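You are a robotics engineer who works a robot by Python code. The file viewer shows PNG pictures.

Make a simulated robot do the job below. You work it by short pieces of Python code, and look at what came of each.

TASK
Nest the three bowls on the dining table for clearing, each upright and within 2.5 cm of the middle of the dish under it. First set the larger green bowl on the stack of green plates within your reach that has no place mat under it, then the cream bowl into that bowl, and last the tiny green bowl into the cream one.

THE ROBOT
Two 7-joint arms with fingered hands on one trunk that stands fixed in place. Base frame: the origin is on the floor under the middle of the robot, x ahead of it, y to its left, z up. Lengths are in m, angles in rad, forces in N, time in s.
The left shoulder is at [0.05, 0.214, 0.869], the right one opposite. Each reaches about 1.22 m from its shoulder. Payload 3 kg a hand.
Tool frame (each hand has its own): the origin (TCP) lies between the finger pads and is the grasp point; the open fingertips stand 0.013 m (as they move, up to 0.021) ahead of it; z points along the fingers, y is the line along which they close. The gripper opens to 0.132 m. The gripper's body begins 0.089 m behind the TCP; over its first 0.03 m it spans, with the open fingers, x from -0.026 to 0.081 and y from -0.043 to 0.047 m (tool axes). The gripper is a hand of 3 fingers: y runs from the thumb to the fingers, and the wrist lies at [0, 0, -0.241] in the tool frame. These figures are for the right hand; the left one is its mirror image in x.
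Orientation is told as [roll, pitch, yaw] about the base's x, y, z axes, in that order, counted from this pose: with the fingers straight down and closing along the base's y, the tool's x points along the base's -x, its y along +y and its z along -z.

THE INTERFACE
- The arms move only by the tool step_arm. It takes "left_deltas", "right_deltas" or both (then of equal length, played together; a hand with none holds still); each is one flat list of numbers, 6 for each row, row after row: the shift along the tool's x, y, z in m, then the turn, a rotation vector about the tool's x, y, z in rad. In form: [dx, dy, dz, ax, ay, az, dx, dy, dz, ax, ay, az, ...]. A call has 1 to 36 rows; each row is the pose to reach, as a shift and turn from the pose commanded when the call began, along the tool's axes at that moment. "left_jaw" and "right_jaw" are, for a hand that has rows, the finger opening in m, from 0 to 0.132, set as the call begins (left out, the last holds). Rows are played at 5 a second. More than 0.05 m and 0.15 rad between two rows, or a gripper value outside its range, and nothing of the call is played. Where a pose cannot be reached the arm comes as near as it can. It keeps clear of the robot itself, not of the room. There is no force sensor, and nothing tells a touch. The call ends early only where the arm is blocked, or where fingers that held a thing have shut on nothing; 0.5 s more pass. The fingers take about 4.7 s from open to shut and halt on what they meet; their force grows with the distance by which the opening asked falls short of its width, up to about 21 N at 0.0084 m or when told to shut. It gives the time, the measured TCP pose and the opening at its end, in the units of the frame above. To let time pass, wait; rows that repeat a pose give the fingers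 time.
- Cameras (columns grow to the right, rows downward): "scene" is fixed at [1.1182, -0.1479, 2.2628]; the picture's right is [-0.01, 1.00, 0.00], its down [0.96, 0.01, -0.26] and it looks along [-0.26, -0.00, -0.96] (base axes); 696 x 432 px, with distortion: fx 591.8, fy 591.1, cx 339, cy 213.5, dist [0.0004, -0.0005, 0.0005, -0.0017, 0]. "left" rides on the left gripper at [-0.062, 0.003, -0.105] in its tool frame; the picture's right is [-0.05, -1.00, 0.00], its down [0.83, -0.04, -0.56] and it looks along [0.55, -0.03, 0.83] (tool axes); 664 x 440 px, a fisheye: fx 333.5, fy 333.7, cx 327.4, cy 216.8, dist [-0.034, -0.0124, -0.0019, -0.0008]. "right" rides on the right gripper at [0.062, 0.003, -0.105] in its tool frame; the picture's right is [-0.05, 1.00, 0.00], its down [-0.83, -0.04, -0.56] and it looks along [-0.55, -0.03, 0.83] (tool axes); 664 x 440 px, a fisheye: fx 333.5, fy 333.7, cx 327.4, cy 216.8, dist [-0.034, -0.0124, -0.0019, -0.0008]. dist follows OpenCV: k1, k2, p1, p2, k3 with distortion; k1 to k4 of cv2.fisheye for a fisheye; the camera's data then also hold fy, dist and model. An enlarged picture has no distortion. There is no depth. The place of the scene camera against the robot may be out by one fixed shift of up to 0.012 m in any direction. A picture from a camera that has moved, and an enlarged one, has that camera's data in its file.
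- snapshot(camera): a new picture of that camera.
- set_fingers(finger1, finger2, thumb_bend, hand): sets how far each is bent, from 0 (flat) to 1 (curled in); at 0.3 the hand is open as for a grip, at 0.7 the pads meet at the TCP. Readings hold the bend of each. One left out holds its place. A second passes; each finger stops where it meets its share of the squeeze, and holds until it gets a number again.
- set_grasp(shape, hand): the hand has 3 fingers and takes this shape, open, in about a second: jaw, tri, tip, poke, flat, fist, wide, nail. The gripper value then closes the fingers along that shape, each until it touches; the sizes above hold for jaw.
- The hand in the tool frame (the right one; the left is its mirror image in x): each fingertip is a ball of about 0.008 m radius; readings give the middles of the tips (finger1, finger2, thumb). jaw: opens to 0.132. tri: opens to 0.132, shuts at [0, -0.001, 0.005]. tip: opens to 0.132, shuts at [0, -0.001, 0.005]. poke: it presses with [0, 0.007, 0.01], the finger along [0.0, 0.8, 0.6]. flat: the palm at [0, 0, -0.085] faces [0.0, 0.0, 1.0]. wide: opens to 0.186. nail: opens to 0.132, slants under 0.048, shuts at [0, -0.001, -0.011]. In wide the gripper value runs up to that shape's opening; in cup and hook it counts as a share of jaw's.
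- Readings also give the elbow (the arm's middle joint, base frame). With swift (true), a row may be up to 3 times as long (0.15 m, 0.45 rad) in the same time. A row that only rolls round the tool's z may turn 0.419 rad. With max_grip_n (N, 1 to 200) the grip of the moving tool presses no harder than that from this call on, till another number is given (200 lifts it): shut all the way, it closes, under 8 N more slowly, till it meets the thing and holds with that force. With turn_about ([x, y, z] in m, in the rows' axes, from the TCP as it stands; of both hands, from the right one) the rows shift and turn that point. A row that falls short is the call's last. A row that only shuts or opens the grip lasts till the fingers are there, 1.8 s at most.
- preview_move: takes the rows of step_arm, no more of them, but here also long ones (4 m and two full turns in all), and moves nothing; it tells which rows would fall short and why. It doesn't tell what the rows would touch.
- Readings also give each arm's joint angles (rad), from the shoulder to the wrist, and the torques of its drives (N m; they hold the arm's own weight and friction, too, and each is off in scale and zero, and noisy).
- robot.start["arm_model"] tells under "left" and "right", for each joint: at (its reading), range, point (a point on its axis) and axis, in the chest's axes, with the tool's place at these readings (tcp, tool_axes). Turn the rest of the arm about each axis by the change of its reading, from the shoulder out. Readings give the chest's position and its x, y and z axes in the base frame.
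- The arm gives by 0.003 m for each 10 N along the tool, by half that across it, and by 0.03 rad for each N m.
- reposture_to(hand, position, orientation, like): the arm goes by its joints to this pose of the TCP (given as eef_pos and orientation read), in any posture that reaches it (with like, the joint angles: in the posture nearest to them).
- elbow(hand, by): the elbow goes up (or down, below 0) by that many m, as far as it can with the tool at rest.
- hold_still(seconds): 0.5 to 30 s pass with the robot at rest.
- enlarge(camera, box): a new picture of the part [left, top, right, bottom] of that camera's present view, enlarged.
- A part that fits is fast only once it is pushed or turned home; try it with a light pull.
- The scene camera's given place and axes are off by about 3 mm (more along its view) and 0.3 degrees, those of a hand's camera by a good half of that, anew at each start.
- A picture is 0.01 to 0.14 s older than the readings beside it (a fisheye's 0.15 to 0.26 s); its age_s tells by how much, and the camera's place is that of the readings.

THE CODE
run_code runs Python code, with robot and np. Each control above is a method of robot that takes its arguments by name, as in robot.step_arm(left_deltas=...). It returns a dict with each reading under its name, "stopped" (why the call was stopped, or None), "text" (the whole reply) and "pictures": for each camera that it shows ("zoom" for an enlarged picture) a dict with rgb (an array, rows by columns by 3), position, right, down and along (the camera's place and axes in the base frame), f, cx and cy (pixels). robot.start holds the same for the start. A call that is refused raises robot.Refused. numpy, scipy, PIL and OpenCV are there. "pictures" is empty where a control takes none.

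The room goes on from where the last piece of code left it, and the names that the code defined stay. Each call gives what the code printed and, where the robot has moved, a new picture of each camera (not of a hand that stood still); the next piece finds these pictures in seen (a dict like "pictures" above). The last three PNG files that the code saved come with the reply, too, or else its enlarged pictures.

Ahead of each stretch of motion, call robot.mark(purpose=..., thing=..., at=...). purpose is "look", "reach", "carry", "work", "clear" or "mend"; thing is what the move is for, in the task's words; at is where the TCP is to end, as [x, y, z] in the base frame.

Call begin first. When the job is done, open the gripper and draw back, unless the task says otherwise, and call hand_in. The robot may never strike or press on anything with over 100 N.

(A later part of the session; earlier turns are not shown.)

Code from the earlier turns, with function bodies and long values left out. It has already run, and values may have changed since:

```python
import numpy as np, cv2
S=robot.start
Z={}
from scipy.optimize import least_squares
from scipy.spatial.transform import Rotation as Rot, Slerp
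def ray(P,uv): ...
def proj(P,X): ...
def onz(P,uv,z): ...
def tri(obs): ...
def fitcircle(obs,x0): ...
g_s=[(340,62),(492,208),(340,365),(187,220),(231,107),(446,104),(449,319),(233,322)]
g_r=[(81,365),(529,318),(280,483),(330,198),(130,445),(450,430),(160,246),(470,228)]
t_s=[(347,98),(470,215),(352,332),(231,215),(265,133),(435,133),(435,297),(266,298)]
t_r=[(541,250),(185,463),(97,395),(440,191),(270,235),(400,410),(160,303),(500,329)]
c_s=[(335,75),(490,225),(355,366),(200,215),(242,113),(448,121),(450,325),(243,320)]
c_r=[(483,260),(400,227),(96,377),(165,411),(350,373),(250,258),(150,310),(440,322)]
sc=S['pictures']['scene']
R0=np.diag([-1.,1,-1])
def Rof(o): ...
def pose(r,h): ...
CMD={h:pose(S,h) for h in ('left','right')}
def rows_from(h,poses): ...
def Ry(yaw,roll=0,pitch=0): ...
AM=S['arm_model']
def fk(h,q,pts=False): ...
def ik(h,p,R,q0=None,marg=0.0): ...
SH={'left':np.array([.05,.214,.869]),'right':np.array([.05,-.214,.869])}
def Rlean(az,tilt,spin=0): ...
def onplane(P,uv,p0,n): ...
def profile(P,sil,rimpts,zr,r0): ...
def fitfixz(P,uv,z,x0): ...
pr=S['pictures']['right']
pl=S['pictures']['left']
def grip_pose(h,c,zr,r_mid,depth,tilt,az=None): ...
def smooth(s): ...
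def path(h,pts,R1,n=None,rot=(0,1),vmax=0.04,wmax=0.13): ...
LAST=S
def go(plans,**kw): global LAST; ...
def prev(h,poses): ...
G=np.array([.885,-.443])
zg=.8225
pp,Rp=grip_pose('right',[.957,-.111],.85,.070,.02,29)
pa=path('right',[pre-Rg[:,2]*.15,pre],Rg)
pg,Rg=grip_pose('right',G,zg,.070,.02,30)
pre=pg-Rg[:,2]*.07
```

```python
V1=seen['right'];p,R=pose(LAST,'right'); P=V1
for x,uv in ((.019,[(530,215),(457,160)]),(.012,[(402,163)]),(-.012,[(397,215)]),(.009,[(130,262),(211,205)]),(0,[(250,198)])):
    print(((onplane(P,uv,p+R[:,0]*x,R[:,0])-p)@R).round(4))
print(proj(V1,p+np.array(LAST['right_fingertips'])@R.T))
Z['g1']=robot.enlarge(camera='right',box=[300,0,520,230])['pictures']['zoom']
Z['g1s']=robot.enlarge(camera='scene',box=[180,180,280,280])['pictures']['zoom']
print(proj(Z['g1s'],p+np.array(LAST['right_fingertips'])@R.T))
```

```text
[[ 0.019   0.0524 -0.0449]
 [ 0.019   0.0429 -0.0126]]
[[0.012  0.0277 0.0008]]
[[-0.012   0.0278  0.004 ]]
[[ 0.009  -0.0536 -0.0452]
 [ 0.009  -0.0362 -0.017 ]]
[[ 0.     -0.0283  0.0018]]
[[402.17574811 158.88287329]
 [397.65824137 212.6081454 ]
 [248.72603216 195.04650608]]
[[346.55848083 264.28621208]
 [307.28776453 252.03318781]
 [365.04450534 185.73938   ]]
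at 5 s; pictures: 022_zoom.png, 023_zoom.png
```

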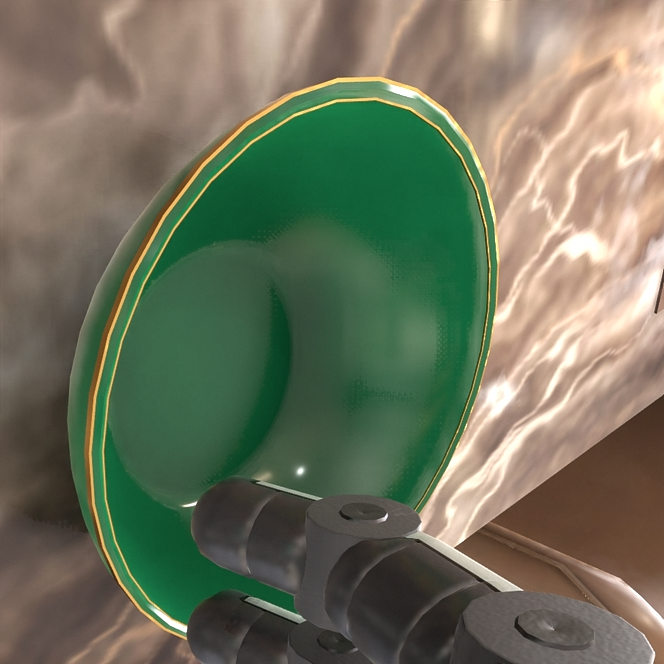

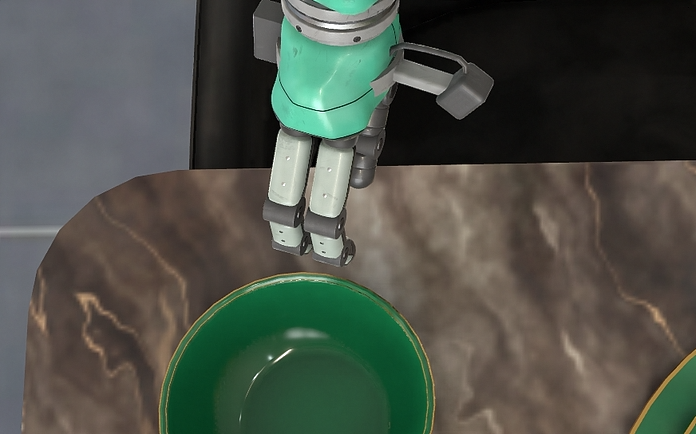

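```python
g_1=[(380,78),(338,78),(293,93),(247,122),(204,165),(166,219),(134,281),(111,345),(96,410),(92,471),(97,527),(112,571),(134,606),(165,631),(418,90),(449,114),(473,146),(489,187),(497,235),(497,288),(492,343),(480,398),(461,453),(437,505)]
OBS=[('g','scene',Z['g'],g_s),('g','right',Z['rg'],g_r[:4]),('g','right',Z['g1'],g_1),
     ('t','scene',Z['t'],t_s),('t','right',Z['rt2'],t_r),('c','scene',Z['c'],c_s),('c','right',Z['rc'],c_r)]
def tipsW(r,h):
    p,R=pose(r,h); return p+np.array(r[h+'_fingertips'])@R.T
PTS=[('scene',Z['hr'],tipsW(S,'right'),[(588,311),(582,366),(195,335)],4),('scene',Z['hl'],tipsW(S,'left')[[0,2]],[(519,364),(146,280)],4),
     ('scene',Z['g1s'],tipsW(LAST,'right')[[0,2]],[(341,252),(360,175)],3),('right',V1,tipsW(LAST,'right'),[(402,163),(397,215),(250,198)],4)]
CI={'scene':0,'right':6,'left':12}
def corr(cam,P,x):
    o=CI[cam]; M=np.array([P['right'],P['down'],P['along']]).T
    Q=dict(P); M2=M@cv2.Rodrigues(np.array(x[o+3:o+6]))[0]
    Q['position']=P['position']+M@x[o:o+3]; Q['right'],Q['down'],Q['along']=M2.T
    return Q
def circ(c,n=240,nrm=None):
    a=np.linspace(0,2*np.pi,n+1); X=np.c_[np.cos(a),np.sin(a),0*a]*c[3]
    if len(c)>4: X=Rot.from_rotvec([c[4],c[5],0]).apply(X)
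    return X+np.array(c[:3])
def cres(P,uv,c):
    # signed distance (m) of each ray from the circle
    d=ray(P,uv); X=circ(c)-P['position']; T=np.diff(X,axis=0); X=(X[1:]+X[:-1])/2
    i=np.argmax(d@(X/np.linalg.norm(X,axis=1,keepdims=True)).T,axis=1)
    n=np.cross(d,T[i]); n/=np.linalg.norm(n,axis=1,keepdims=True)
    return (n*X[i]).sum(1)
C0=dict(g=[.885,-.443,.8225,.077],t=[.787,.06,.80,.042],c=[.984,.225,.83,.0715])
def bundle():
    names=sorted({o[0] for o in OBS}); sig=np.r_[[.007]*3,[.005]*3,[.002]*3,[.003]*3,[.002]*3,[.003]*3]
    def res(x):
        o=[x[:18]/sig]
        for n,cam,P,uv in OBS:
            k=18+4*names.index(n); o.append(cres(corr(cam,P,x),uv,x[k:k+4])/.0008*np.sqrt(8/max(8,len(uv))))
        for cam,P,X,uv,s in PTS: o.append(((proj(corr(cam,P,x),X)-uv)/s).ravel())
        return np.concatenate(o)
    s=least_squares(res,np.r_[np.zeros(18),np.concatenate([C0[n] for n in names])],x_scale=.001)
    sd=np.sqrt(np.diag(np.linalg.inv(s.jac.T@s.jac)))
    print('rms',np.sqrt(np.mean(s.fun**2)),s.x[:18].reshape(3,6).round(4))
    for i,n in enumerate(names):
        C0[n]=s.x[18+4*i:22+4*i]; print(n,C0[n].round(4),sd[18+4*i:22+4*i].round(4))
    return s.x[:18]
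CAL=bundle()
OBS+= [('gb','scene',Z['g'],[(335,147),(308,163),(285,195),(277,228),(441,228),(360,310),(420,282),(378,147)]),
       ('gb','right',Z['rg'],[(170,258),(190,287),(245,305),(300,298),(350,268),(377,222)]),
       ('gb','right',Z['g1'],[(190,506),(290,350),(270,260),(230,241),(180,255),(280,415)])]
C0['gb']=[.885,-.443,.772,.044]
CAL=bundle()
```

```text
rms 0.6981791692836737 [[ 0.0026  0.0002 -0.0016 -0.005   0.0006  0.0042]
 [-0.0001 -0.0014  0.0001 -0.0026  0.0015 -0.0015]
 [ 0.      0.     -0.      0.     -0.     -0.    ]]
c [0.9853 0.227  0.8276 0.0721] [0.0014 0.0015 0.0027 0.0003]
g [ 0.8871 -0.4438  0.8214  0.0779] [0.0007 0.0006 0.0013 0.0003]
t [0.788  0.0637 0.7975 0.0421] [0.0011 0.0011 0.0023 0.0003]
rms 0.9611005617077133 [[ 0.0019  0.0003 -0.0009 -0.0048  0.001   0.0043]
 [-0.0002 -0.0016 -0.0002 -0.0043  0.0017 -0.0014]
 [ 0.      0.     -0.      0.     -0.      0.    ]]
c [0.9852 0.2263 0.8292 0.072 ] [0.0014 0.0015 0.0026 0.0003]
g [ 0.8868 -0.4437  0.822   0.0779] [0.0007 0.0006 0.0013 0.0003]
gb [ 0.886  -0.444   0.7672  0.0436] [0.0007 0.0006 0.0015 0.0003]
t [0.7881 0.0633 0.7987 0.0421] [0.0011 0.0011 0.0023 0.0003]
at 5 s; pictures: none, as the robot has not moved
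```

```python
pg,Rg=grip_pose('right',C0['g'][:2],C0['g'][2],.0706,.018,37)
robot.mark(purpose='reach',thing='larger green bowl',at=[float(a) for a in pg])
r=go({'right':path('right',[pg+[-.008,.002,.03],pg],Rg,n=6,rot=(0,.7))})
T0=r
r=go({'right':[CMD['right']]},right_jaw=0.0)
```

```text
stopped None t 6.5
right pos [ 0.8164 -0.425   0.8105] err mm [ 0.6 -0.8  2.5] rot [0.001 0.001 0.   ] open 0.0412 
 q [0.361, 0.293, -0.094, 0.374, 0.504, 0.045, -0.386] 
 tq [0.91, -18.04, 0.72, -4.85, 0.29, -0.36, -0.11] 
 tips [[0.0116, 0.0287, 0.0052], [-0.0115, 0.0282, 0.0049], [0.0, -0.0293, 0.0041]] [0.58, 0.58, 0.58]
stopped None t 8.7
right pos [ 0.8165 -0.4251  0.81  ] err mm [ 0.7 -0.9  2. ] rot [ 0.004 -0.001  0.002] open 0.0059 
 q [0.363, 0.293, -0.096, 0.372, 0.504, 0.045, -0.384] 
 tq [1.14, -20.42, 0.25, -4.48, 0.37, -0.78, 0.02] 
 tips [[0.0121, 0.01, 0.004], [-0.0125, 0.0111, 0.0048], [0.0005, -0.0089, 0.0027]] [0.69, 0.68, 0.69]
at 9 s; pictures: scene, right
```

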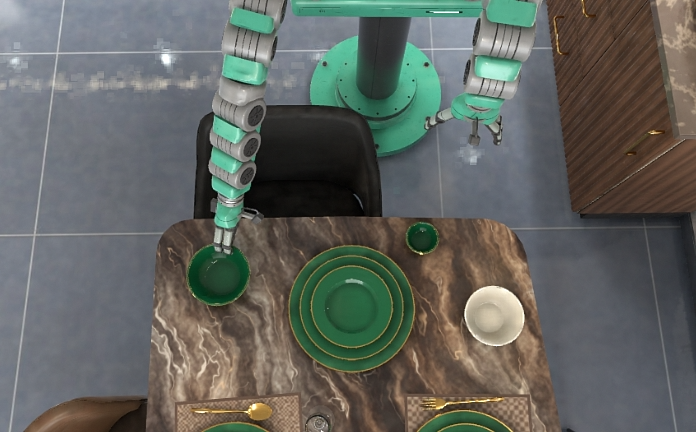

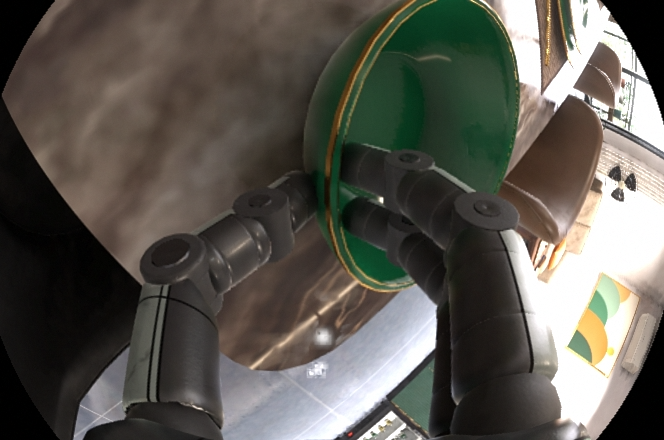

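```python
V2=seen['right'];T1=LAST
robot.mark(purpose='carry',thing='larger green bowl',at=[.89,-.12,.83])
p=CMD['right'][0]
r=go({'right':path('right',[p+[0,0,.055],p+[.003,.02,.08]],Rg,n=7)})
V3=r['pictures'].get('right')
print(r['pictures'].keys())
```

```text
stopped None t 10.5
right pos [ 0.8197 -0.4057  0.89  ] err mm [ 0.9 -1.5  2. ] rot [ 0.007 -0.     0.   ] open 0.0054 
 q [0.463, 0.25, -0.222, 0.353, 0.593, 0.113, -0.281] 
 tq [0.18, -24.8, 2.3, -12.19, 0.49, -2.2, -0.05] 
 tips [[0.012, 0.0114, 0.0055], [-0.0125, 0.0111, 0.0048], [0.0006, -0.0068, 0.0023]] [0.68, 0.68, 0.69]
dict_keys([])
at 10 s; pictures: scene, right
```

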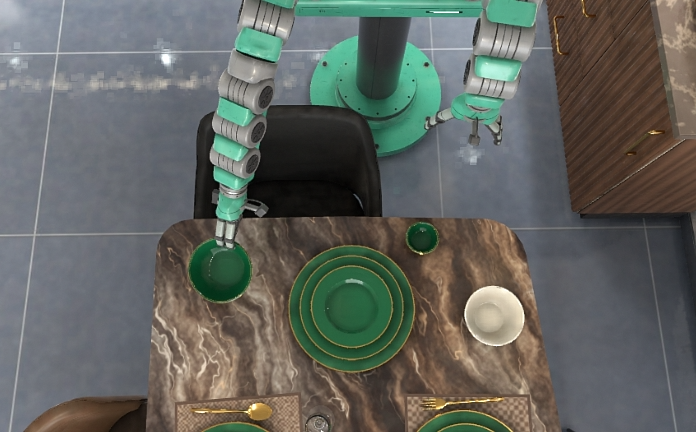

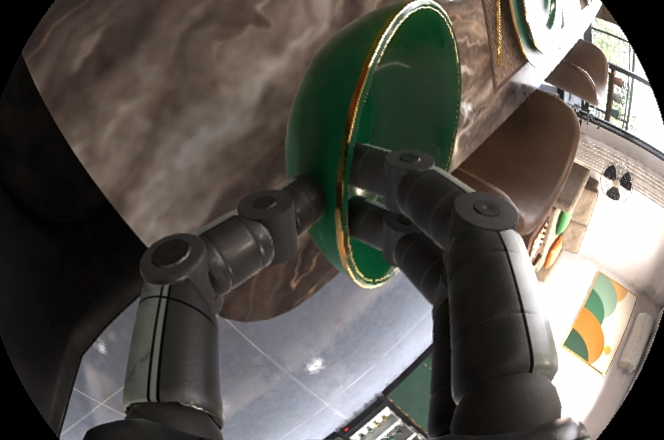

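```python
V3=seen['right'];T2=LAST
Z['g3']=robot.enlarge(camera='right',box=[270,0,490,300])['pictures']['zoom']
Z['g3s']=robot.enlarge(camera='scene',box=[170,220,270,320])['pictures']['zoom']
```

```text
at 10 s; pictures: 029_zoom.png, 030_zoom.png
```

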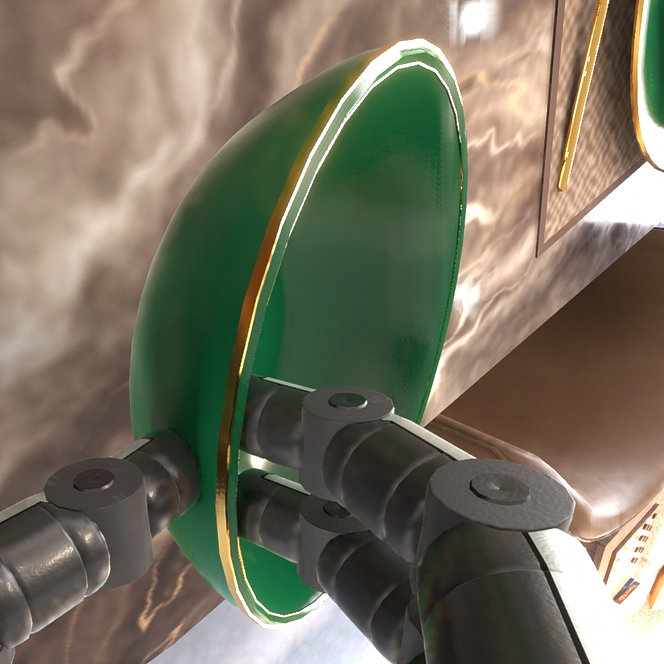

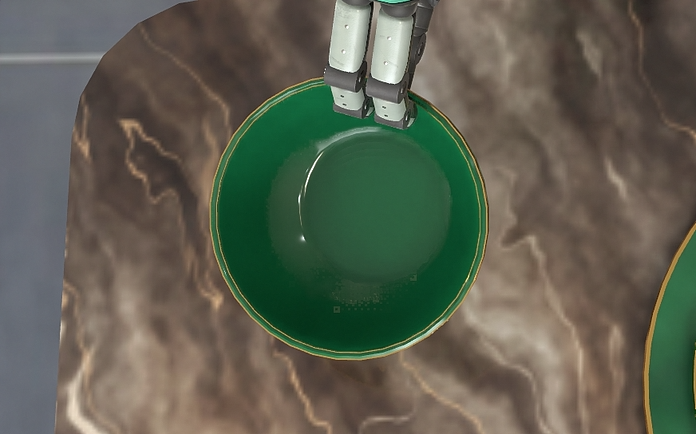

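```python
def fitpose(obs,rad,x0):
    def res(x): return np.concatenate([cres(corr(cam,P,CAL),uv,[x[0],x[1],x[2],rad,x[3],x[4]]) for cam,P,uv in obs])
    s=least_squares(res,np.array(x0,float),x_scale=[.001]*3+[.01]*2)
    n=Rot.from_rotvec([s.x[3],s.x[4],0]).apply([0,0,1])
    print('centre',s.x[:3].round(4),'normal',n.round(3),'tilt',np.degrees(np.arccos(n[2])).round(1),'rms',np.sqrt(np.mean(s.fun**2)).round(5))
    return s.x[:3],n
o1=('right',Z['g3'],[(418,40),(439,49),(456,76),(465,120),(467,190),(460,270),(446,340),(430,405),(396,44),(368,63),(338,103),(307,166),(277,242),(252,326),(237,400),(229,480),(231,550),(240,595),(255,620),(275,628),(305,617)])
o2=('scene',Z['g3s'],[(209,215),(489,220),(350,360),(250,118),(251,320),(450,318),(450,120),(310,80)])
fitpose([o1],.0779,[.89,-.425,.88,0,.2]);fitpose([o2],.0779,[.89,-.425,.88,0,.2])
cg,ng=fitpose([o1,o2],.0779,[.89,-.425,.88,0,.2])
p,R=pose(T2,'right'); print((cg-p)@R,ng@R)
print(((tipsW(T2,'right')-cg)@ng).round(4),(tipsW(T1,'right')[:,2]-.822).round(4))
Pp=corr('scene',Z['p'],CAL)
for z in (.775,.785,.795): print(z,fitfixz(Pp,[(225,214),(469,214),(347,92),(347,337)],z,[.96,-.11,.1]),fitfixz(Pp,[(158,219),(536,219),(347,30),(347,410)],z,[.96,-.11,.15]))
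print(fitcircle([(Pp,[(158,219),(536,219),(347,30),(347,410)]),(corr('right',Z['re'],CAL),[(562,260),(540,281),(522,309),(511,340),(509,360),(517,388)])],[.96,-.11,.78,.157]))
print(tri([(corr('scene',Z['g'],CAL),(96,88)),(corr('right',Z['re'],CAL),(50,167))]))
```

```text
centre [ 0.8892 -0.4289  0.876 ] normal [ 0.287 -0.095  0.953] tilt 17.6 rms 0.00035
centre [ 0.8866 -0.429   0.8733] normal [ 0.248 -0.074  0.966] tilt 15.0 rms 0.00029
centre [ 0.8881 -0.4284  0.8769] normal [ 0.29  -0.097  0.952] tilt 17.8 rms 0.00056
[-0.00373288  0.04994117  0.05341223] [-0.01621455  0.81293915 -0.58212286]
[-0.0037 -0.0031 -0.0164] [-0.0092 -0.0092 -0.0195]
0.775 (array([ 0.9587, -0.1151,  0.1018]), np.float64(0.00012259396956948063)) (array([ 0.9607, -0.1151,  0.1577]), np.float64(0.00014214627170323077))
0.785 (array([ 0.9598, -0.1153,  0.1011]), np.float64(0.00012177040798818971)) (array([ 0.9618, -0.1153,  0.1567]), np.float64(0.00014119136170859616))
0.795 (array([ 0.9608, -0.1155,  0.1005]), np.float64(0.00012094684640679963)) (array([ 0.9628, -0.1156,  0.1556]), np.float64(0.00014023645164045655))
(array([ 0.9614, -0.1156,  0.78  ,  0.1574]), np.float64(0.00045))
(array([ 0.81152835, -0.59002875,  0.76320094]), [np.float64(0.00010361639192232985), np.float64(0.00010361639192230641)])
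at 10 s; pictures: none, as the robot has not moved
```

```python
a=robot.snapshot(camera='right');print(a['time'])
r=robot.hold_still(seconds=0.5);print(r['time'],r['right_fingertips'],r['right_opening'],r['right_joint torques'])
z=robot.enlarge(camera='right',box=[270,0,490,300]);print(z['time'])
Z['g4']=z['pictures']['zoom']
def flow(A,B,pts):
    g=lambda P:cv2.cvtColor(P['rgb'],cv2.COLOR_RGB2GRAY)
    p=np.array(pts,np.float32).reshape(-1,1,2)
    q,_,_=cv2.calcOpticalFlowPyrLK(g(A),g(B),p,None,winSize=(21,21),maxLevel=2)
    return (q-p).reshape(-1,2).round(2)
print(flow(Z['g3'],Z['g4'],[(418,55),(275,618),(460,130),(240,380),(300,190)]))
print(flow(V3,a['pictures']['right'],[(420,5),(365,284),(458,60),(345,160)]))
```

```text
Traceback (most recent call last):
  File "code19", line 2, in <module>
    a=robot.snapshot(camera='right');print(a['time'])
                                           ~^^^^^^^^
KeyError: 'time'
at 10 s; pictures: none, as the robot has not moved
```

```python
r=robot.hold_still(seconds=0.5);print(r['time'],r['right_fingertips'],r['right_opening'],r['right_joint torques'])
z=robot.enlarge(camera='right',box=[270,0,490,300])
Z['g4']=z['pictures']['zoom']
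def flow(A,B,pts):
    g=lambda P:cv2.cvtColor(P['rgb'],cv2.COLOR_RGB2GRAY)
    p=np.array(pts,np.float32).reshape(-1,1,2)
    q,_,_=cv2.calcOpticalFlowPyrLK(g(A),g(B),p,None,winSize=(21,21),maxLevel=2)
    return (q-p).reshape(-1,2).round(2)
print(flow(Z['g3'],Z['g4'],[(418,55),(275,618),(460,130),(240,380),(300,190)]))
print(flow(V3,a['pictures']['right'],[(420,5),(365,284),(458,60),(345,160)]))
```

```text
11.0 [[0.012, 0.0114, 0.0055], [-0.0125, 0.0111, 0.0048], [0.0006, -0.0068, 0.0023]] 0.0053 [0.77, -24.08, 3.89, -10.96, 0.34, -3.14, -0.04]
[[-0.52 -0.57]
 [-0.07 -0.37]
 [-0.03  2.94]
 [-0.61 -0.04]
 [-2.9   4.55]]
[[ 0.01  0.02]
 [-0.02 -0.02]
 [-0.03 -0.08]
 [ 0.03 -0.1 ]]
at 11 s; pictures: scene, 033_zoom.png
```

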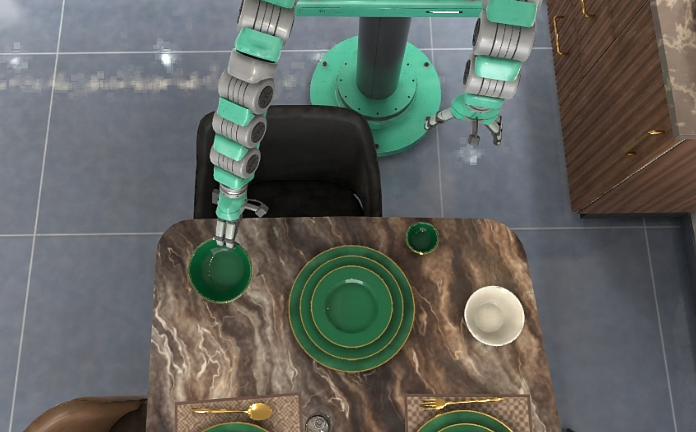

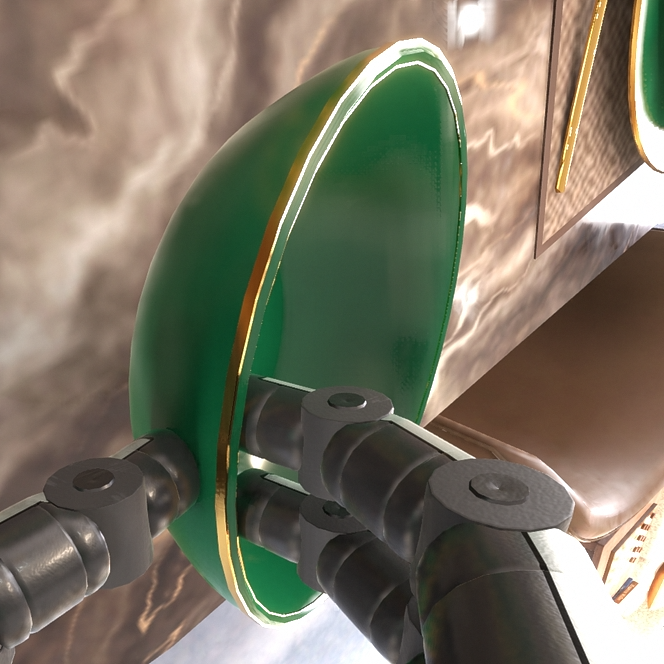

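```python
p,R=pose(T2,'right'); cT=(cg-p)@R; nT=ng@R
PL=np.array([.9605,-.1155])
azp=np.arctan2(*(PL-SH['right'][:2])[::-1])
OFF={'right':np.array([.0008,-.0012,.002])}
Rc=Rlean(azp,np.radians(38),-np.pi/2)
pc=np.array([PL[0]+.004,PL[1],.882])-Rc@cT-OFF['right']
p0=CMD['right'][0]
pa=path('right',[p0+[.01,.06,.03],pc+[-.01,-.08,.02],pc],Rc,n=16)
Rf=Rlean(azp,np.radians(54.5),-np.pi/2); pf=np.array([PL[0],PL[1],.84])-Rf@cT
print(pc,pf,Rf@nT);prev('right',pa+[(pf,Rf)])
print(ik('right',pc,Rc,LAST['right_joint angles']))
robot.mark(purpose='carry',thing='larger green bowl',at=[float(a) for a in pf])
r=go({'right':pa})
```

```text
[ 0.89147952 -0.11835832  0.89134256] [ 0.88803427 -0.11958485  0.83035876] [-8.44683831e-05 -1.63182972e-02  9.99866844e-01]
every row is in reach
right fingertips at the last pose, as now bent (base frame): [[0.899, -0.108, 0.837], [0.9, -0.132, 0.838], [0.886, -0.121, 0.825]]
(array([ 0.15749182,  0.38044775, -0.20612465,  0.06787918,  0.07303554,
        0.34585809,  0.15486825]), np.float64(6.8951786336990855e-06))
stopped None t 14.5
right pos [ 0.8928 -0.1204  0.8917] err mm [ 1.3 -2.   0.4] rot [ 0.002 -0.004 -0.   ] open 0.0044 
 q [0.305, 0.291, -0.34, 0.258, 0.517, 0.164, -0.093] 
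 tq [1.13, -24.91, 6.5, -11.47, 0.39, -3.41, -0.08] 
 tips [[0.0121, 0.0096, 0.0054], [-0.0125, 0.0111, 0.0048], [0.0003, -0.0086, 0.0034]] [0.69, 0.68, 0.69]
at 15 s; pictures: scene, right
```

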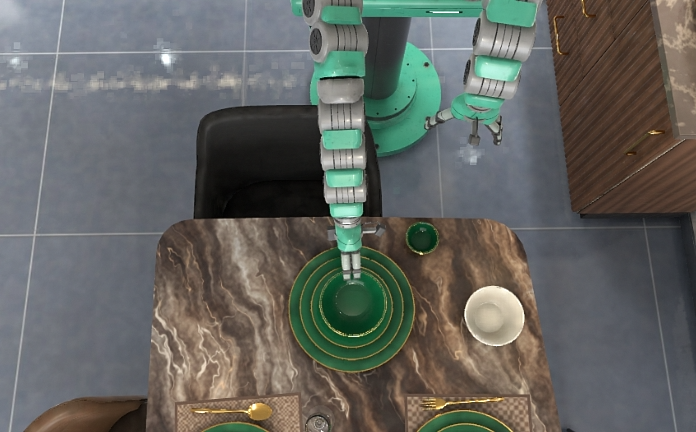

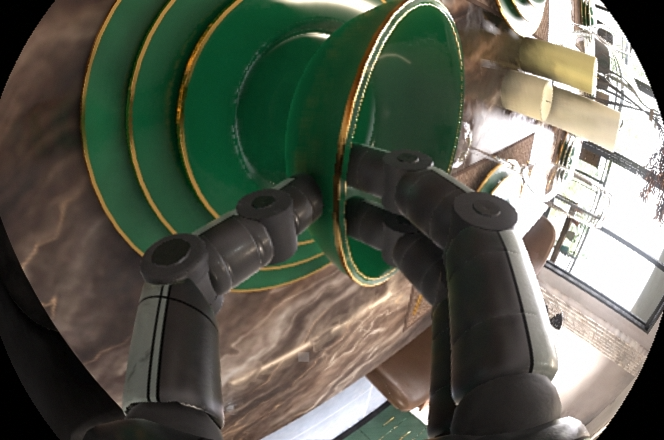

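```python
V5=seen['right'];T5=LAST
Z['g5']=robot.enlarge(camera='right',box=[270,0,490,300])['pictures']['zoom']
Z['p5']=robot.enlarge(camera='right',box=[150,0,370,230])['pictures']['zoom']
Z['g5s']=robot.enlarge(camera='scene',box=[300,255,400,355])['pictures']['zoom']
```

```text
at 15 s; pictures: 038_zoom.png, 039_zoom.png, 040_zoom.png
```

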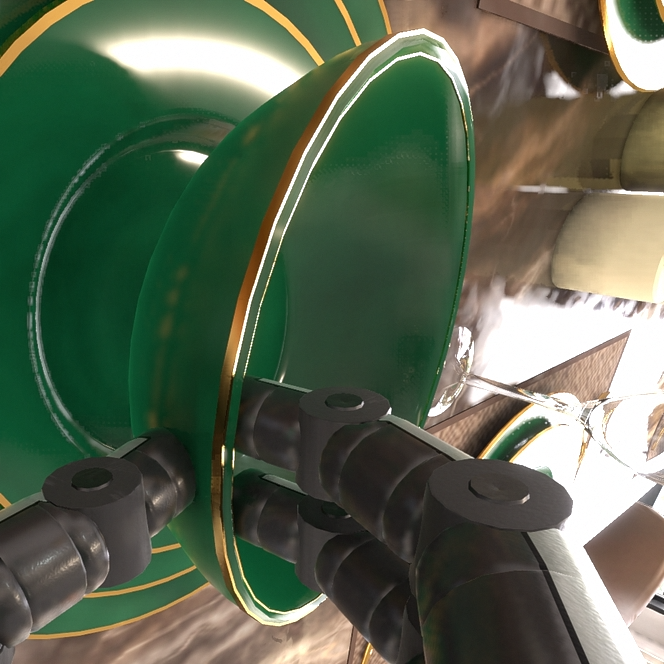

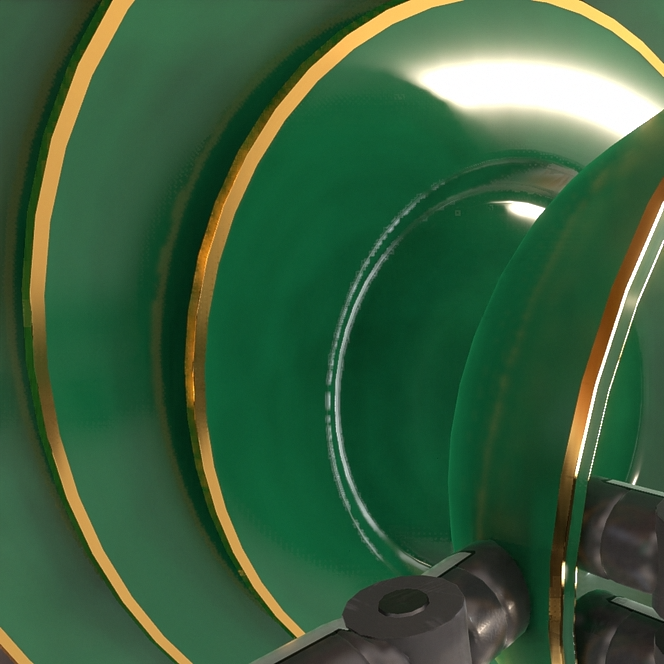

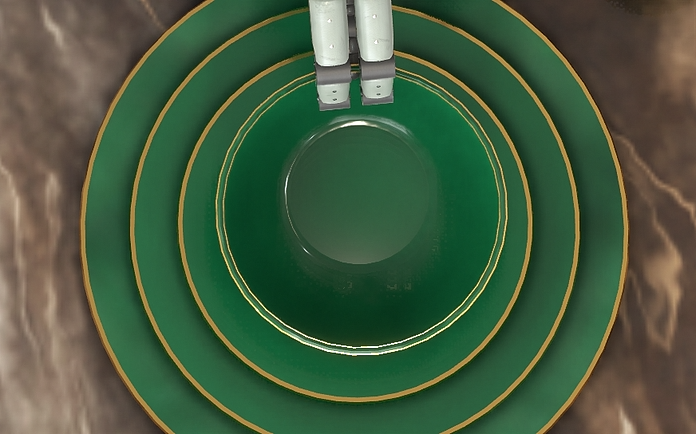

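```python
OBS+=[('p','scene',Z['p'],[(227,214),(467,214),(347,93.5),(347,335)]),
      ('p','scene',Z['g5s'],[(181,226),(530,226),(355,399)]),
      ('p','right',Z['p5'],[(400,13),(330,58),(275,120),(232,195),(207,280),(199,370),(206,450),(228,530),(262,590),(295,630),(590,15),(650,56)]),
      ('pw','scene',Z['p'],[(346,132),(265,213),(428,213),(346,294)]),
      ('pw','right',Z['p5'],[(430,190),(380,240),(345,310),(329,390),(335,470),(370,545),(520,157)]),
      ('pb','scene',Z['p'],[(346,143),(275,215),(418,215),(346,286)]),
      ('pb','right',Z['p5'],[(435,212),(382,262),(350,330),(340,400),(350,485),(385,540),(510,200)])]
C0.update(p=[.96,-.115,.795,.1],pw=[.96,-.115,.79,.067],pb=[.96,-.115,.785,.06])
CAL=bundle()
o1=('right',Z['g5'],[(422,29),(444,39),(462,66),(472,112),(474,180),(468,255),(453,335),(434,400),(397,35),(368,55),(335,100),(302,163),(272,240),(246,326),(231,400),(223,480),(225,550),(235,592),(251,617),(272,626),(305,614)])
o2=('scene',Z['g5s'],[(216,208),(507,208),(360,355),(258,107),(259,313),(464,313),(465,107)])
cg,ng=fitpose([o1,o2],.0779,[.96,-.115,.88,0,.2])
p,R=pose(T5,'right'); cT=(cg-p)@R; nT=ng@R;print(cT,nT,((tipsW(T5,'right')-cg)@ng).round(4))
```

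```text
rms 0.8862822208008762 [[ 0.0021 -0.0004 -0.0037 -0.0056  0.0014  0.004 ]
 [-0.0007 -0.0014 -0.0002 -0.0033  0.0015 -0.003 ]
 [ 0.      0.      0.      0.     -0.      0.    ]]
c [0.9857 0.2285 0.8268 0.0722] [0.0013 0.0011 0.0024 0.0003]
g [ 0.8873 -0.4437  0.8208  0.0781] [0.0006 0.0006 0.0012 0.0003]
gb [ 0.8865 -0.4441  0.7657  0.0437] [0.0007 0.0006 0.0014 0.0003]
p [ 0.9623 -0.1144  0.8014  0.0988] [0.0008 0.0007 0.0018 0.0003]
pb [ 0.9619 -0.1151  0.7866  0.0591] [0.0009 0.0007 0.0019 0.0004]
pw [ 0.962  -0.1144  0.7984  0.0668] [0.0009 0.0007 0.0019 0.0004]
t [0.7881 0.0648 0.7967 0.0422] [0.001  0.0009 0.0021 0.0003]
centre [ 0.9648 -0.1133  0.8808] normal [0.264 0.007 0.964] tilt 15.3 rms 0.00034
[-0.00048106  0.05037003  0.05303035] [-0.02416236  0.80000948 -0.59950063] [-0.0044 -0.0022 -0.0174]
at 15 s; pictures: none, as the robot has not moved
```

```python
PL=np.array([.962,-.1145])
OFF['right']=np.array([.001,-.0015,.0015])
Rl=Rlean(azp,np.radians(53.2),-np.pi/2); Rf=Rlean(azp,np.radians(50),-np.pi/2)
pf=np.array([PL[0]-.001,PL[1],.8495])-Rl@cT-OFF['right']
robot.mark(purpose='carry',thing='larger green bowl',at=[float(a) for a in pf])
r=go({'right':path('right',[pf],Rf,n=9,rot=(0,.9))})
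Z['g6']=robot.enlarge(camera='right',box=[270,0,490,300])['pictures']['zoom']
Z['g6s']=robot.enlarge(camera='scene',box=[300,255,400,355])['pictures']['zoom']
```

```text
stopped None t 16.8
right pos [ 0.888  -0.1228  0.8404] err mm [ 0.3 -2.5  1. ] rot [ 0.004  0.002 -0.001] open 0.0051 
 q [0.562, 0.272, -0.599, 0.283, 1.703, 0.061, -0.939] 
 tq [-0.63, -17.71, 10.03, -8.34, 0.43, -2.17, 0.01] 
 tips [[0.0121, 0.0085, 0.0041], [-0.0125, 0.0111, 0.0048], [0.0003, -0.0086, 0.0034]] [0.7, 0.68, 0.69]
at 17 s; pictures: scene, right, 042_zoom.png, 043_zoom.png
```

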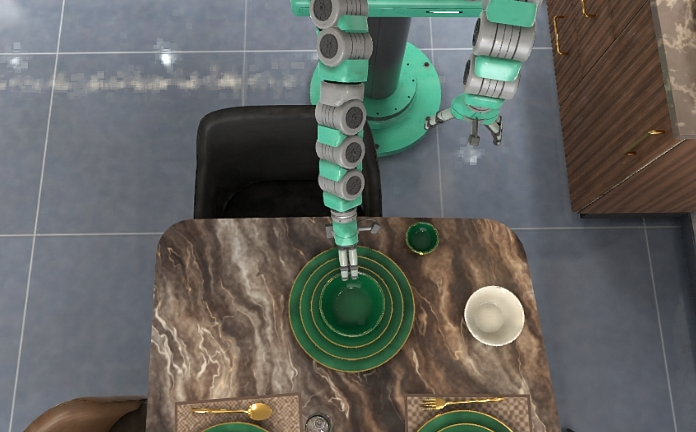

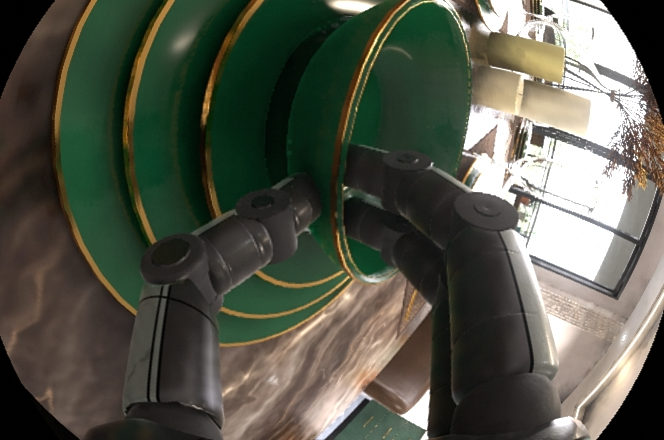

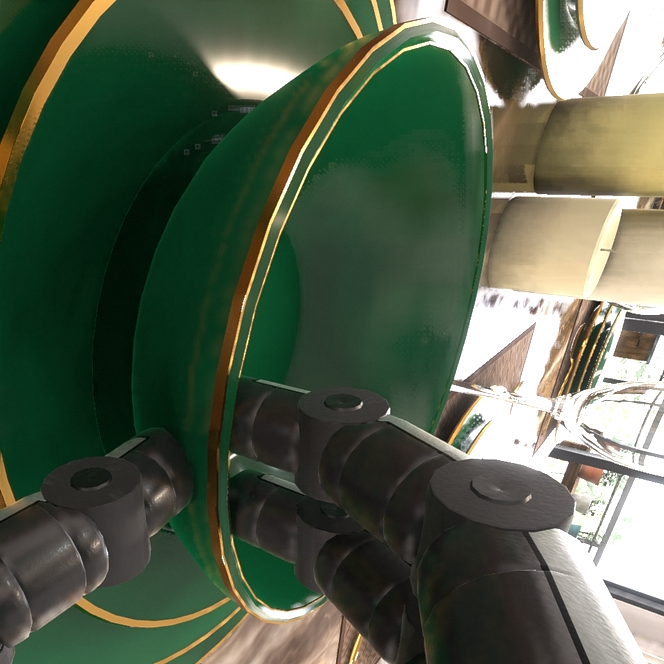

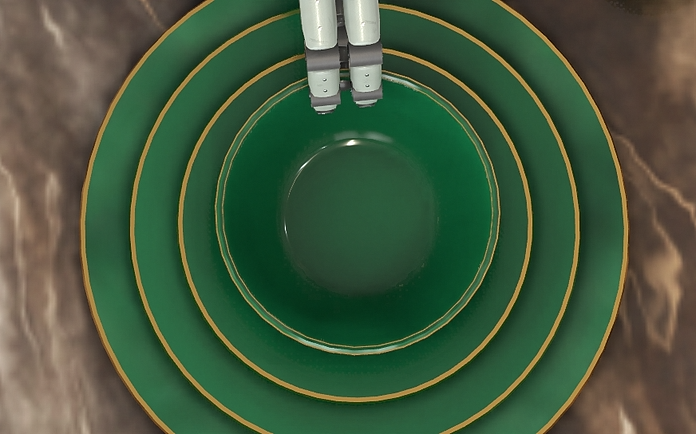

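```python
T6=LAST
g_6=[(420,18),(447,26),(470,52),(486,96),(492,165),(486,245),(470,325),(448,398),(395,27),(370,48),(337,97),(303,163),(272,240),(246,326),(229,400),(220,480),(222,550),(233,590),(251,614),(275,622),(305,613)]
g_6s=[(216,212),(499,212),(357,354),(258,112),(257,312),(457,312),(457,112)]
cg,ng=fitpose([('right',Z['g6'],g_6),('scene',Z['g6s'],g_6s)],.078,[.96,-.115,.85,0,0])
print(fk('right',LAST['right_joint angles'],True)[2].round(3))
```

```text
centre [ 0.9611 -0.1158  0.8479] normal [ 0.027 -0.02   0.999] tilt 2.0 rms 0.00082
[[ 0.05  -0.214  0.869]
 [ 0.075 -0.229  1.102]
 [ 0.164 -0.294  1.206]
 [ 0.422 -0.17   1.183]
 [ 0.485 -0.174  1.141]
 [ 0.591 -0.104  0.989]
 [ 0.637 -0.099  0.95 ]]
at 17 s; pictures: none, as the robot has not moved
```

```python
p,R=pose(T6,'right'); P=corr('right',seen['right'],CAL) if 'right' in seen else None
if P is None: P=corr('right',robot.snapshot(camera='right')['pictures']['right'],CAL)
for x,uv in ((.019,[(487,209),(407,159)]),(.021,[(487,209),(407,159)]),(-.004,[(398,225)]),(.009,[(170,251),(261,202)]),(.011,[(170,251),(261,202)])):
    print(((onplane(P,uv,p+R[:,0]*x,R[:,0])-p)@R).round(4).tolist())
Ps=corr('scene',Z['g6s'],CAL)
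for x,uv in ((.012,[(367,57),(367,95)]),(-.012,[(323,62),(326,101)])):
    X=np.array([[x,.045,-.043],[x,.031,-.013]]); print(proj(Ps,p+X@R.T).round(),uv)
```

```text
[[0.019, 0.0407, -0.0423], [0.019, 0.0262, -0.0129]]
[[0.021, 0.0389, -0.0453], [0.021, 0.0251, -0.0173]]
[[-0.004, 0.0243, -0.0153]]
[[0.009, -0.0417, -0.0415], [0.009, -0.0193, -0.0183]]
[[0.011, -0.04, -0.044], [0.011, -0.0184, -0.0216]]
[[366.  52.]
 [367.  86.]] [(367, 57), (367, 95)]
[[321.  57.]
 [324.  91.]] [(323, 62), (326, 101)]
at 17 s; pictures: none, as the robot has not moved
```

```python
from scipy.optimize import minimize
def chain(pts,rad,n=4):
    o=[]
    for i in range(len(pts)-1):
        for s in np.linspace(0,1,n,endpoint=False): o.append(list(np.array(pts[i])*(1-s)+np.array(pts[i+1])*s)+[rad[i]*(1-s)+rad[i+1]*s])
    return o
def handmodel(h):
    o=[]
    for x in (.012,-.012): o+=chain([(x,.010,.005),(x,.026,-.014),(x,.040,-.043),(x,.033,-.095)],[.008,.0095,.0115,.012])
    o+=chain([(0,-.009,.004),(0,-.019,-.020),(0,-.041,-.043),(0,-.033,-.095)],[.008,.010,.012,.013])
    s=1 if h=='right' else -1
    o+=[[s*.07,0,-.112,.022],[0,0,-.12,.04],[0,.025,-.11,.028],[0,-.025,-.11,.028],[-s*.035,0,-.135,.018],[0,0,-.19,.055],[0,0,-.241,.06]]
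    return np.array(o)
CR=np.array([(0,.0722),(.01,.0703),(.02,.0678),(.03,.064),(.04,.0587),(.05,.0515),(.055,.0467),(.06,.041),(.065,.033)])
GR=np.array([(0,.078),(.01,.0756),(.02,.0724),(.03,.0675),(.04,.060),(.045,.0555),(.05,.051),(.055,.047),(.06,.042)])
TR=np.array([(0,.0422),(.005,.041),(.01,.0393),(.015,.0373),(.02,.0348),(.025,.0313),(.03,.027),(.035,.0225)])
CRI=np.array([(0,.0692),(.01,.0673),(.02,.0647),(.03,.0608),(.04,.0552),(.05,.0475),(.055,.0425),(.061,.035),(.061,0)])
def sdpoly(poly,Q):
    A=poly;B=np.roll(poly,-1,0);E=B-A
    W=Q[:,None]-A; t=np.clip((W*E).sum(2)/(E*E).sum(1),0,1)
    d=np.sqrt(((W-t[...,None]*E)**2).sum(2)).min(1)
    c=((A[:,1]>Q[:,1:])!=(B[:,1]>Q[:,1:]))&(Q[:,:1]<A[:,0]+E[:,0]*(Q[:,1:]-A[:,1])/np.where(E[:,1]==0,1e-12,E[:,1]))
    return np.where(c.sum(1)%2==1,-d,d)
CSOL=np.vstack([CRI[:-1],[(.061,-.05),(.2,-.05),(.2,.3),(.056,.3),(.056,.078),(.011,.078),(0,.0722)]])
def sdbowl(sol,c,X): return sdpoly(sol,np.c_[c[2]-X[:,2],np.hypot(X[:,0]-c[0],X[:,1]-c[1])])
def surf(pr,n=24):
    a=np.linspace(0,2*np.pi,n,endpoint=False)
    return np.vstack([np.c_[r*np.cos(a),r*np.sin(a),-d+0*a] for d,r in pr])
TS=surf(TR)
def reachm(h,p,R):
    w=p-.241*R[:,2]
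    return np.interp(w[2],[.8,.85,.9,.95,1,1.03,1.06,1.1,1.15],[.667,.688,.7054,.7184,.7275,.7313,.7337,.7348,.7331])-np.hypot(*(w-SH[h])[:2])
rv=lambda *v:cv2.Rodrigues(np.array(v,float))[0]
def hand_in_bowl(pr,th,depth,mu,beta,gam,flip):
    # bowl frame: origin at the rim's centre, pinch on the -x wall
    r=np.interp(depth,pr[:,0],pr[:,1])-th/2
    al=np.arctan((np.interp(depth-.003,pr[:,0],pr[:,1])-np.interp(depth+.003,pr[:,0],pr[:,1]))/.006)
    R=rv(0,-al,0)@rv(0,0,-np.pi/2)@R0@rv(0,beta,0)@rv(0,0,gam)@rv(-mu,0,0)
    if flip: R=R@rv(0,0,np.pi)
    return np.array([-r,0,-depth])-R[:,2]*.0045,R
def tinyopt(h,cc,flip,mub,x0,betab=1.3,tiltmax=.7,gamb=.15):
    HM=handmodel(h)
    def cfg(x):
        Rb=rv(x[3],x[4],0)@rv(0,0,x[5]); pb=cc+x[:3]*.05
        ph,Rh=hand_in_bowl(TR,.004,x[6]*.05,x[7],x[8],x[9],flip)
        return pb,Rb,pb+Rb@ph,Rb@Rh,ph,Rh
    def con(x):
        pb,Rb,p,R,ph,Rh=cfg(x)
        tips=ph+HM[[0,12,24],:3]@Rh.T
        ins=np.array([0,0,1] if flip else [1,1,0])
        return np.r_[sdbowl(CSOL,cc,p+HM[:,:3]@R.T)-HM[:,3]-.002,sdbowl(CSOL,cc,pb+TS@Rb.T).reshape(8,-1).min(1),reachm(h,p,R)-.004,-tips[:,2]-np.where(ins,.003,.007),(tiltmax-np.hypot(x[3],x[4]))*.05]*100
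    def f(x):
        pb,Rb=cfg(x)[:2]; return ((pb+Rb@[0,0,-.02])[2]-(cc[2]-.061+.015))*100
    s=minimize(f,x0,constraints=dict(type='ineq',fun=con),bounds=[(-.6,.6)]*2+[(-1,1),(-.8,.8),(-.8,.8),(-4,4),(.12,.45),mub,(-betab,betab),(-gamb,gamb)],method='SLSQP',options=dict(maxiter=120))
    return s.fun,con(s.x).min(),s.x,cfg(s.x)
import time;t0=time.time()
for cc in (np.array([.961,-.116,.8576]),np.array([.945,-.118,.8576])):
  for flip in (0,1):
    for tm in (.1,.6):
      for yaw,b in ((.1,0),(1.3,.7),(-1.1,-.7),(1.3,-.7),(-1.1,.7)):
        f,c,x,K=tinyopt('right',cc,flip,(0,.35),np.array([0,0,.3,.01,.01,yaw,.25,.1,b,0]),tiltmax=tm)
        if c>-.02: print(cc[0],flip,tm,'drop cm',round(f,2),'off',(x[:3]*50).round(),'tilt',x[3:5].round(2),'yaw',x[5].round(2),'dep',(x[6]*50).round(),'mu,b,g',x[7:].round(2),'z',K[3][:,2].round(2))
print(time.time()-t0)
```

```text
0.961 0 0.1 drop cm 3.65 off [ -0. -20.  10.] tilt [0.07 0.07] yaw -0.28 dep 10.0 mu,b,g [ 0.35  0.13 -0.15] z [ 0.61  0.05 -0.79]
0.961 0 0.1 drop cm 2.88 off [-19.  19.   3.] tilt [-0.1   0.01] yaw 1.22 dep 12.0 mu,b,g [ 0.   -0.61 -0.15] z [ 0.63  0.02 -0.77]
0.961 0 0.1 drop cm 2.88 off [-14. -23.   3.] tilt [0.1  0.03] yaw -1.01 dep 12.0 mu,b,g [0.   0.61 0.15] z [ 0.62  0.12 -0.77]
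0.961 0 0.1 drop cm 2.68 off [-7. 26.  1.] tilt [-0.1   0.01] yaw 1.3 dep 13.0 mu,b,g [ 0.   -0.71 -0.15] z [ 0.7   0.04 -0.71]
0.961 0 0.1 drop cm 2.88 off [-14. -23.   3.] tilt [0.1  0.03] yaw -1.01 dep 12.0 mu,b,g [0.   0.61 0.15] z [ 0.62  0.12 -0.77]
0.961 0 0.6 drop cm 0.87 off [ -4. -18. -20.] tilt [0.49 0.02] yaw -1.4 dep 15.0 mu,b,g [ 0.    0.8  -0.01] z [ 0.74  0.16 -0.65]
0.961 0 0.6 drop cm 0.87 off [ -7.  17. -20.] tilt [-0.48 -0.08] yaw 1.61 dep 15.0 mu,b,g [ 0.   -0.8   0.01] z [ 0.76 -0.   -0.65]
0.961 0 0.6 drop cm 0.87 off [  5. -11. -20.] tilt [ 0.48 -0.08] yaw -1.33 dep 14.0 mu,b,g [0.   0.75 0.1 ] z [ 0.78  0.19 -0.6 ]
0.961 0 0.6 drop cm 0.87 off [  2.  12. -20.] tilt [-0.48 -0.07] yaw 1.58 dep 15.0 mu,b,g [ 0.   -0.87 -0.08] z [ 0.8  -0.02 -0.6 ]
0.961 0 0.6 drop cm 0.87 off [ -3. -18. -20.] tilt [ 0.48 -0.09] yaw -1.36 dep 13.0 mu,b,g [0.   0.68 0.01] z [ 0.74  0.16 -0.65]
0.961 1 0.1 drop cm 4.5 off [-6.  0. 19.] tilt [0.04 0.09] yaw -0.05 dep 9.0 mu,b,g [ 0.35  0.05 -0.15] z [ 0.57  0.09 -0.82]
0.961 1 0.1 drop cm 3.47 off [-2. 29.  9.] tilt [-0.1  0. ] yaw 1.36 dep 12.0 mu,b,g [ 0.   -0.76 -0.15] z [ 0.73  0.05 -0.68]
0.961 1 0.1 drop cm 3.61 off [ -4. -30.  10.] tilt [0.1  0.02] yaw -1.13 dep 12.0 mu,b,g [0.   0.7  0.15] z [ 0.68  0.09 -0.72]
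0.961 1 0.1 drop cm 3.49 off [-3. 30.  9.] tilt [-0.09  0.01] yaw 1.36 dep 12.0 mu,b,g [ 0.   -0.76 -0.15] z [ 0.72  0.05 -0.69]
0.961 1 0.6 drop cm 4.5 off [-5. -6. 19.] tilt [0.04 0.08] yaw -0.04 dep 9.0 mu,b,g [ 0.35  0.   -0.15] z [ 0.58  0.06 -0.81]
0.961 1 0.6 drop cm 0.94 off [  1.  18. -20.] tilt [-0.53 -0.13] yaw 1.68 dep 13.0 mu,b,g [ 0.   -0.87 -0.15] z [ 0.81  0.01 -0.58]
0.961 1 0.6 drop cm 0.94 off [  5. -17. -20.] tilt [ 0.54 -0.01] yaw -1.46 dep 13.0 mu,b,g [0.   0.87 0.15] z [ 0.79  0.17 -0.58]
0.961 1 0.6 drop cm 0.94 off [  1.  18. -20.] tilt [-0.53 -0.13] yaw 1.68 dep 13.0 mu,b,g [ 0.   -0.87 -0.15] z [ 0.81  0.01 -0.58]
0.961 1 0.6 drop cm 0.94 off [  5. -17. -20.] tilt [ 0.54 -0.01] yaw -1.46 dep 13.0 mu,b,g [0.   0.87 0.15] z [ 0.79  0.17 -0.58]
0.945 0 0.1 drop cm 3.21 off [ 4. -9.  6.] tilt [0.02 0.1 ] yaw -0.1 dep 9.0 mu,b,g [ 0.33  0.05 -0.15] z [ 0.55  0.05 -0.83]
0.945 0 0.1 drop cm 3.21 off [2. 9. 6.] tilt [-0.04  0.09] yaw 0.31 dep 9.0 mu,b,g [ 0.33 -0.05  0.15] z [ 0.55  0.06 -0.83]
0.945 0 0.1 drop cm 2.4 off [ -7. -25.  -2.] tilt [0.09 0.04] yaw -1.0 dep 12.0 mu,b,g [0.   0.56 0.15] z [ 0.58  0.1  -0.81]
0.945 0 0.1 drop cm 2.27 off [-6. 25. -3.] tilt [-0.1   0.01] yaw 1.24 dep 12.0 mu,b,g [ 0.   -0.6  -0.15] z [ 0.63  0.03 -0.78]
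0.945 0 0.1 drop cm 2.27 off [ -0. -26.  -3.] tilt [0.1  0.03] yaw -1.03 dep 12.0 mu,b,g [0.   0.6  0.15] z [ 0.62  0.1  -0.78]
0.945 0 0.6 drop cm 0.69 off [ -2. -18. -20.] tilt [ 0.36 -0.03] yaw -1.27 dep 12.0 mu,b,g [0.   0.6  0.15] z [ 0.65  0.15 -0.74]
0.945 0 0.6 drop cm 0.69 off [ -6.  17. -20.] tilt [-0.36 -0.02] yaw 1.5 dep 13.0 mu,b,g [ 0.   -0.69 -0.15] z [ 0.67 -0.01 -0.74]
0.945 0 0.6 drop cm 0.69 off [ -2. -18. -20.] tilt [ 0.36 -0.03] yaw -1.27 dep 12.0 mu,b,g [0.   0.6  0.15] z [ 0.65  0.15 -0.74]
0.945 0 0.6 drop cm 0.69 off [ -6.  17. -20.] tilt [-0.35 -0.11] yaw 1.48 dep 12.0 mu,b,g [ 0.   -0.6  -0.15] z [ 0.67 -0.01 -0.74]
0.945 0 0.6 drop cm 0.69 off [ -3. -18. -20.] tilt [0.36 0.05] yaw -1.29 dep 13.0 mu,b,g [0.   0.69 0.15] z [ 0.65  0.15 -0.74]
0.945 1 0.1 drop cm 4.14 off [ 2. -6. 15.] tilt [0.01 0.1 ] yaw -0.05 dep 9.0 mu,b,g [ 0.33  0.03 -0.15] z [ 0.54  0.06 -0.84]
0.945 1 0.1 drop cm 3.0 off [11. 26.  4.] tilt [-0.1  -0.02] yaw 1.32 dep 12.0 mu,b,g [ 0.   -0.71 -0.15] z [ 0.71  0.03 -0.7 ]
0.945 1 0.1 drop cm 3.02 off [  6. -27.   4.] tilt [0.09 0.03] yaw -1.09 dep 11.0 mu,b,g [0.   0.67 0.15] z [ 0.65  0.1  -0.75]
0.945 1 0.1 drop cm 3.01 off [13. 24.  4.] tilt [-0.1   0.01] yaw 1.33 dep 12.0 mu,b,g [ 0.   -0.75 -0.15] z [ 0.72  0.03 -0.69]
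0.945 1 0.1 drop cm 3.02 off [  7. -26.   4.] tilt [0.1  0.03] yaw -1.09 dep 11.0 mu,b,g [0.   0.66 0.15] z [ 0.66  0.1  -0.75]
0.945 1 0.6 drop cm 4.06 off [ 2. -6. 14.] tilt [0.04 0.12] yaw -0.04 dep 9.0 mu,b,g [ 0.35 -0.01 -0.15] z [ 0.54  0.06 -0.84]
0.945 1 0.6 drop cm 0.85 off [  2.  18. -20.] tilt [-0.46 -0.09] yaw 1.64 dep 12.0 mu,b,g [ 0.   -0.76 -0.15] z [ 0.73 -0.   -0.68]
0.945 1 0.6 drop cm 0.85 off [  6. -17. -20.] tilt [0.47 0.01] yaw -1.43 dep 12.0 mu,b,g [0.   0.76 0.15] z [ 0.71  0.16 -0.68]
0.945 1 0.6 drop cm 0.85 off [  2.  18. -20.] tilt [-0.46 -0.09] yaw 1.64 dep 12.0 mu,b,g [ 0.   -0.76 -0.15] z [ 0.73 -0.   -0.68]
0.945 1 0.6 drop cm 0.85 off [  6. -17. -20.] tilt [0.47 0.01] yaw -1.43 dep 12.0 mu,b,g [0.   0.76 0.15] z [ 0.71  0.16 -0.68]
7.4558470249176025
at 17 s; pictures: none, as the robot has not moved
```

```python
W=np.array([.77,-.31,.98])
robot.mark(purpose='clear',thing='larger green bowl',at=[float(a) for a in W])
r=go({'right':[CMD['right']]},right_jaw=0.032)
p0=CMD['right'][0]
Rw=Rlean(-.1,np.radians(28),-np.pi/2-.5)
pa=path('right',[p0+[-.055,-.006,.08],W+[.02,.08,0],W],Rw,n=13,rot=(.2,1))
r=go({'right':pa})
Z['g7s']=robot.enlarge(camera='scene',box=[300,255,400,355])['pictures']['zoom']
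```

```text
stopped None t 18.2
right pos [ 0.8893 -0.1216  0.842 ] err mm [ 1.6 -1.3  2.6] rot [-0.006  0.003 -0.003] open 0.0317 
 q [0.574, 0.271, -0.607, 0.279, 1.712, 0.059, -0.937] 
 tq [0.7, -12.8, 7.45, -3.38, 0.41, -0.58, -0.09] 
 tips [[0.0118, 0.024, 0.0052], [-0.0122, 0.0239, 0.0044], [-0.0003, -0.0245, 0.0043]] [0.61, 0.6, 0.61]
stopped None t 21.2
right pos [ 0.7697 -0.3129  0.9801] err mm [-0.3 -2.9  0.1] rot [ 0.001 -0.004 -0.   ] open 0.0317 
 q [0.688, 0.155, -0.449, 0.3, 0.97, 0.297, 0.133] 
 tq [0.39, -12.83, 7.87, -4.3, 0.58, -0.35, -0.01] 
 tips [[0.0118, 0.024, 0.0052], [-0.0122, 0.0239, 0.0044], [-0.0003, -0.0245, 0.0043]] [0.61, 0.6, 0.61]
at 21 s; pictures: scene, right, 047_zoom.png
```

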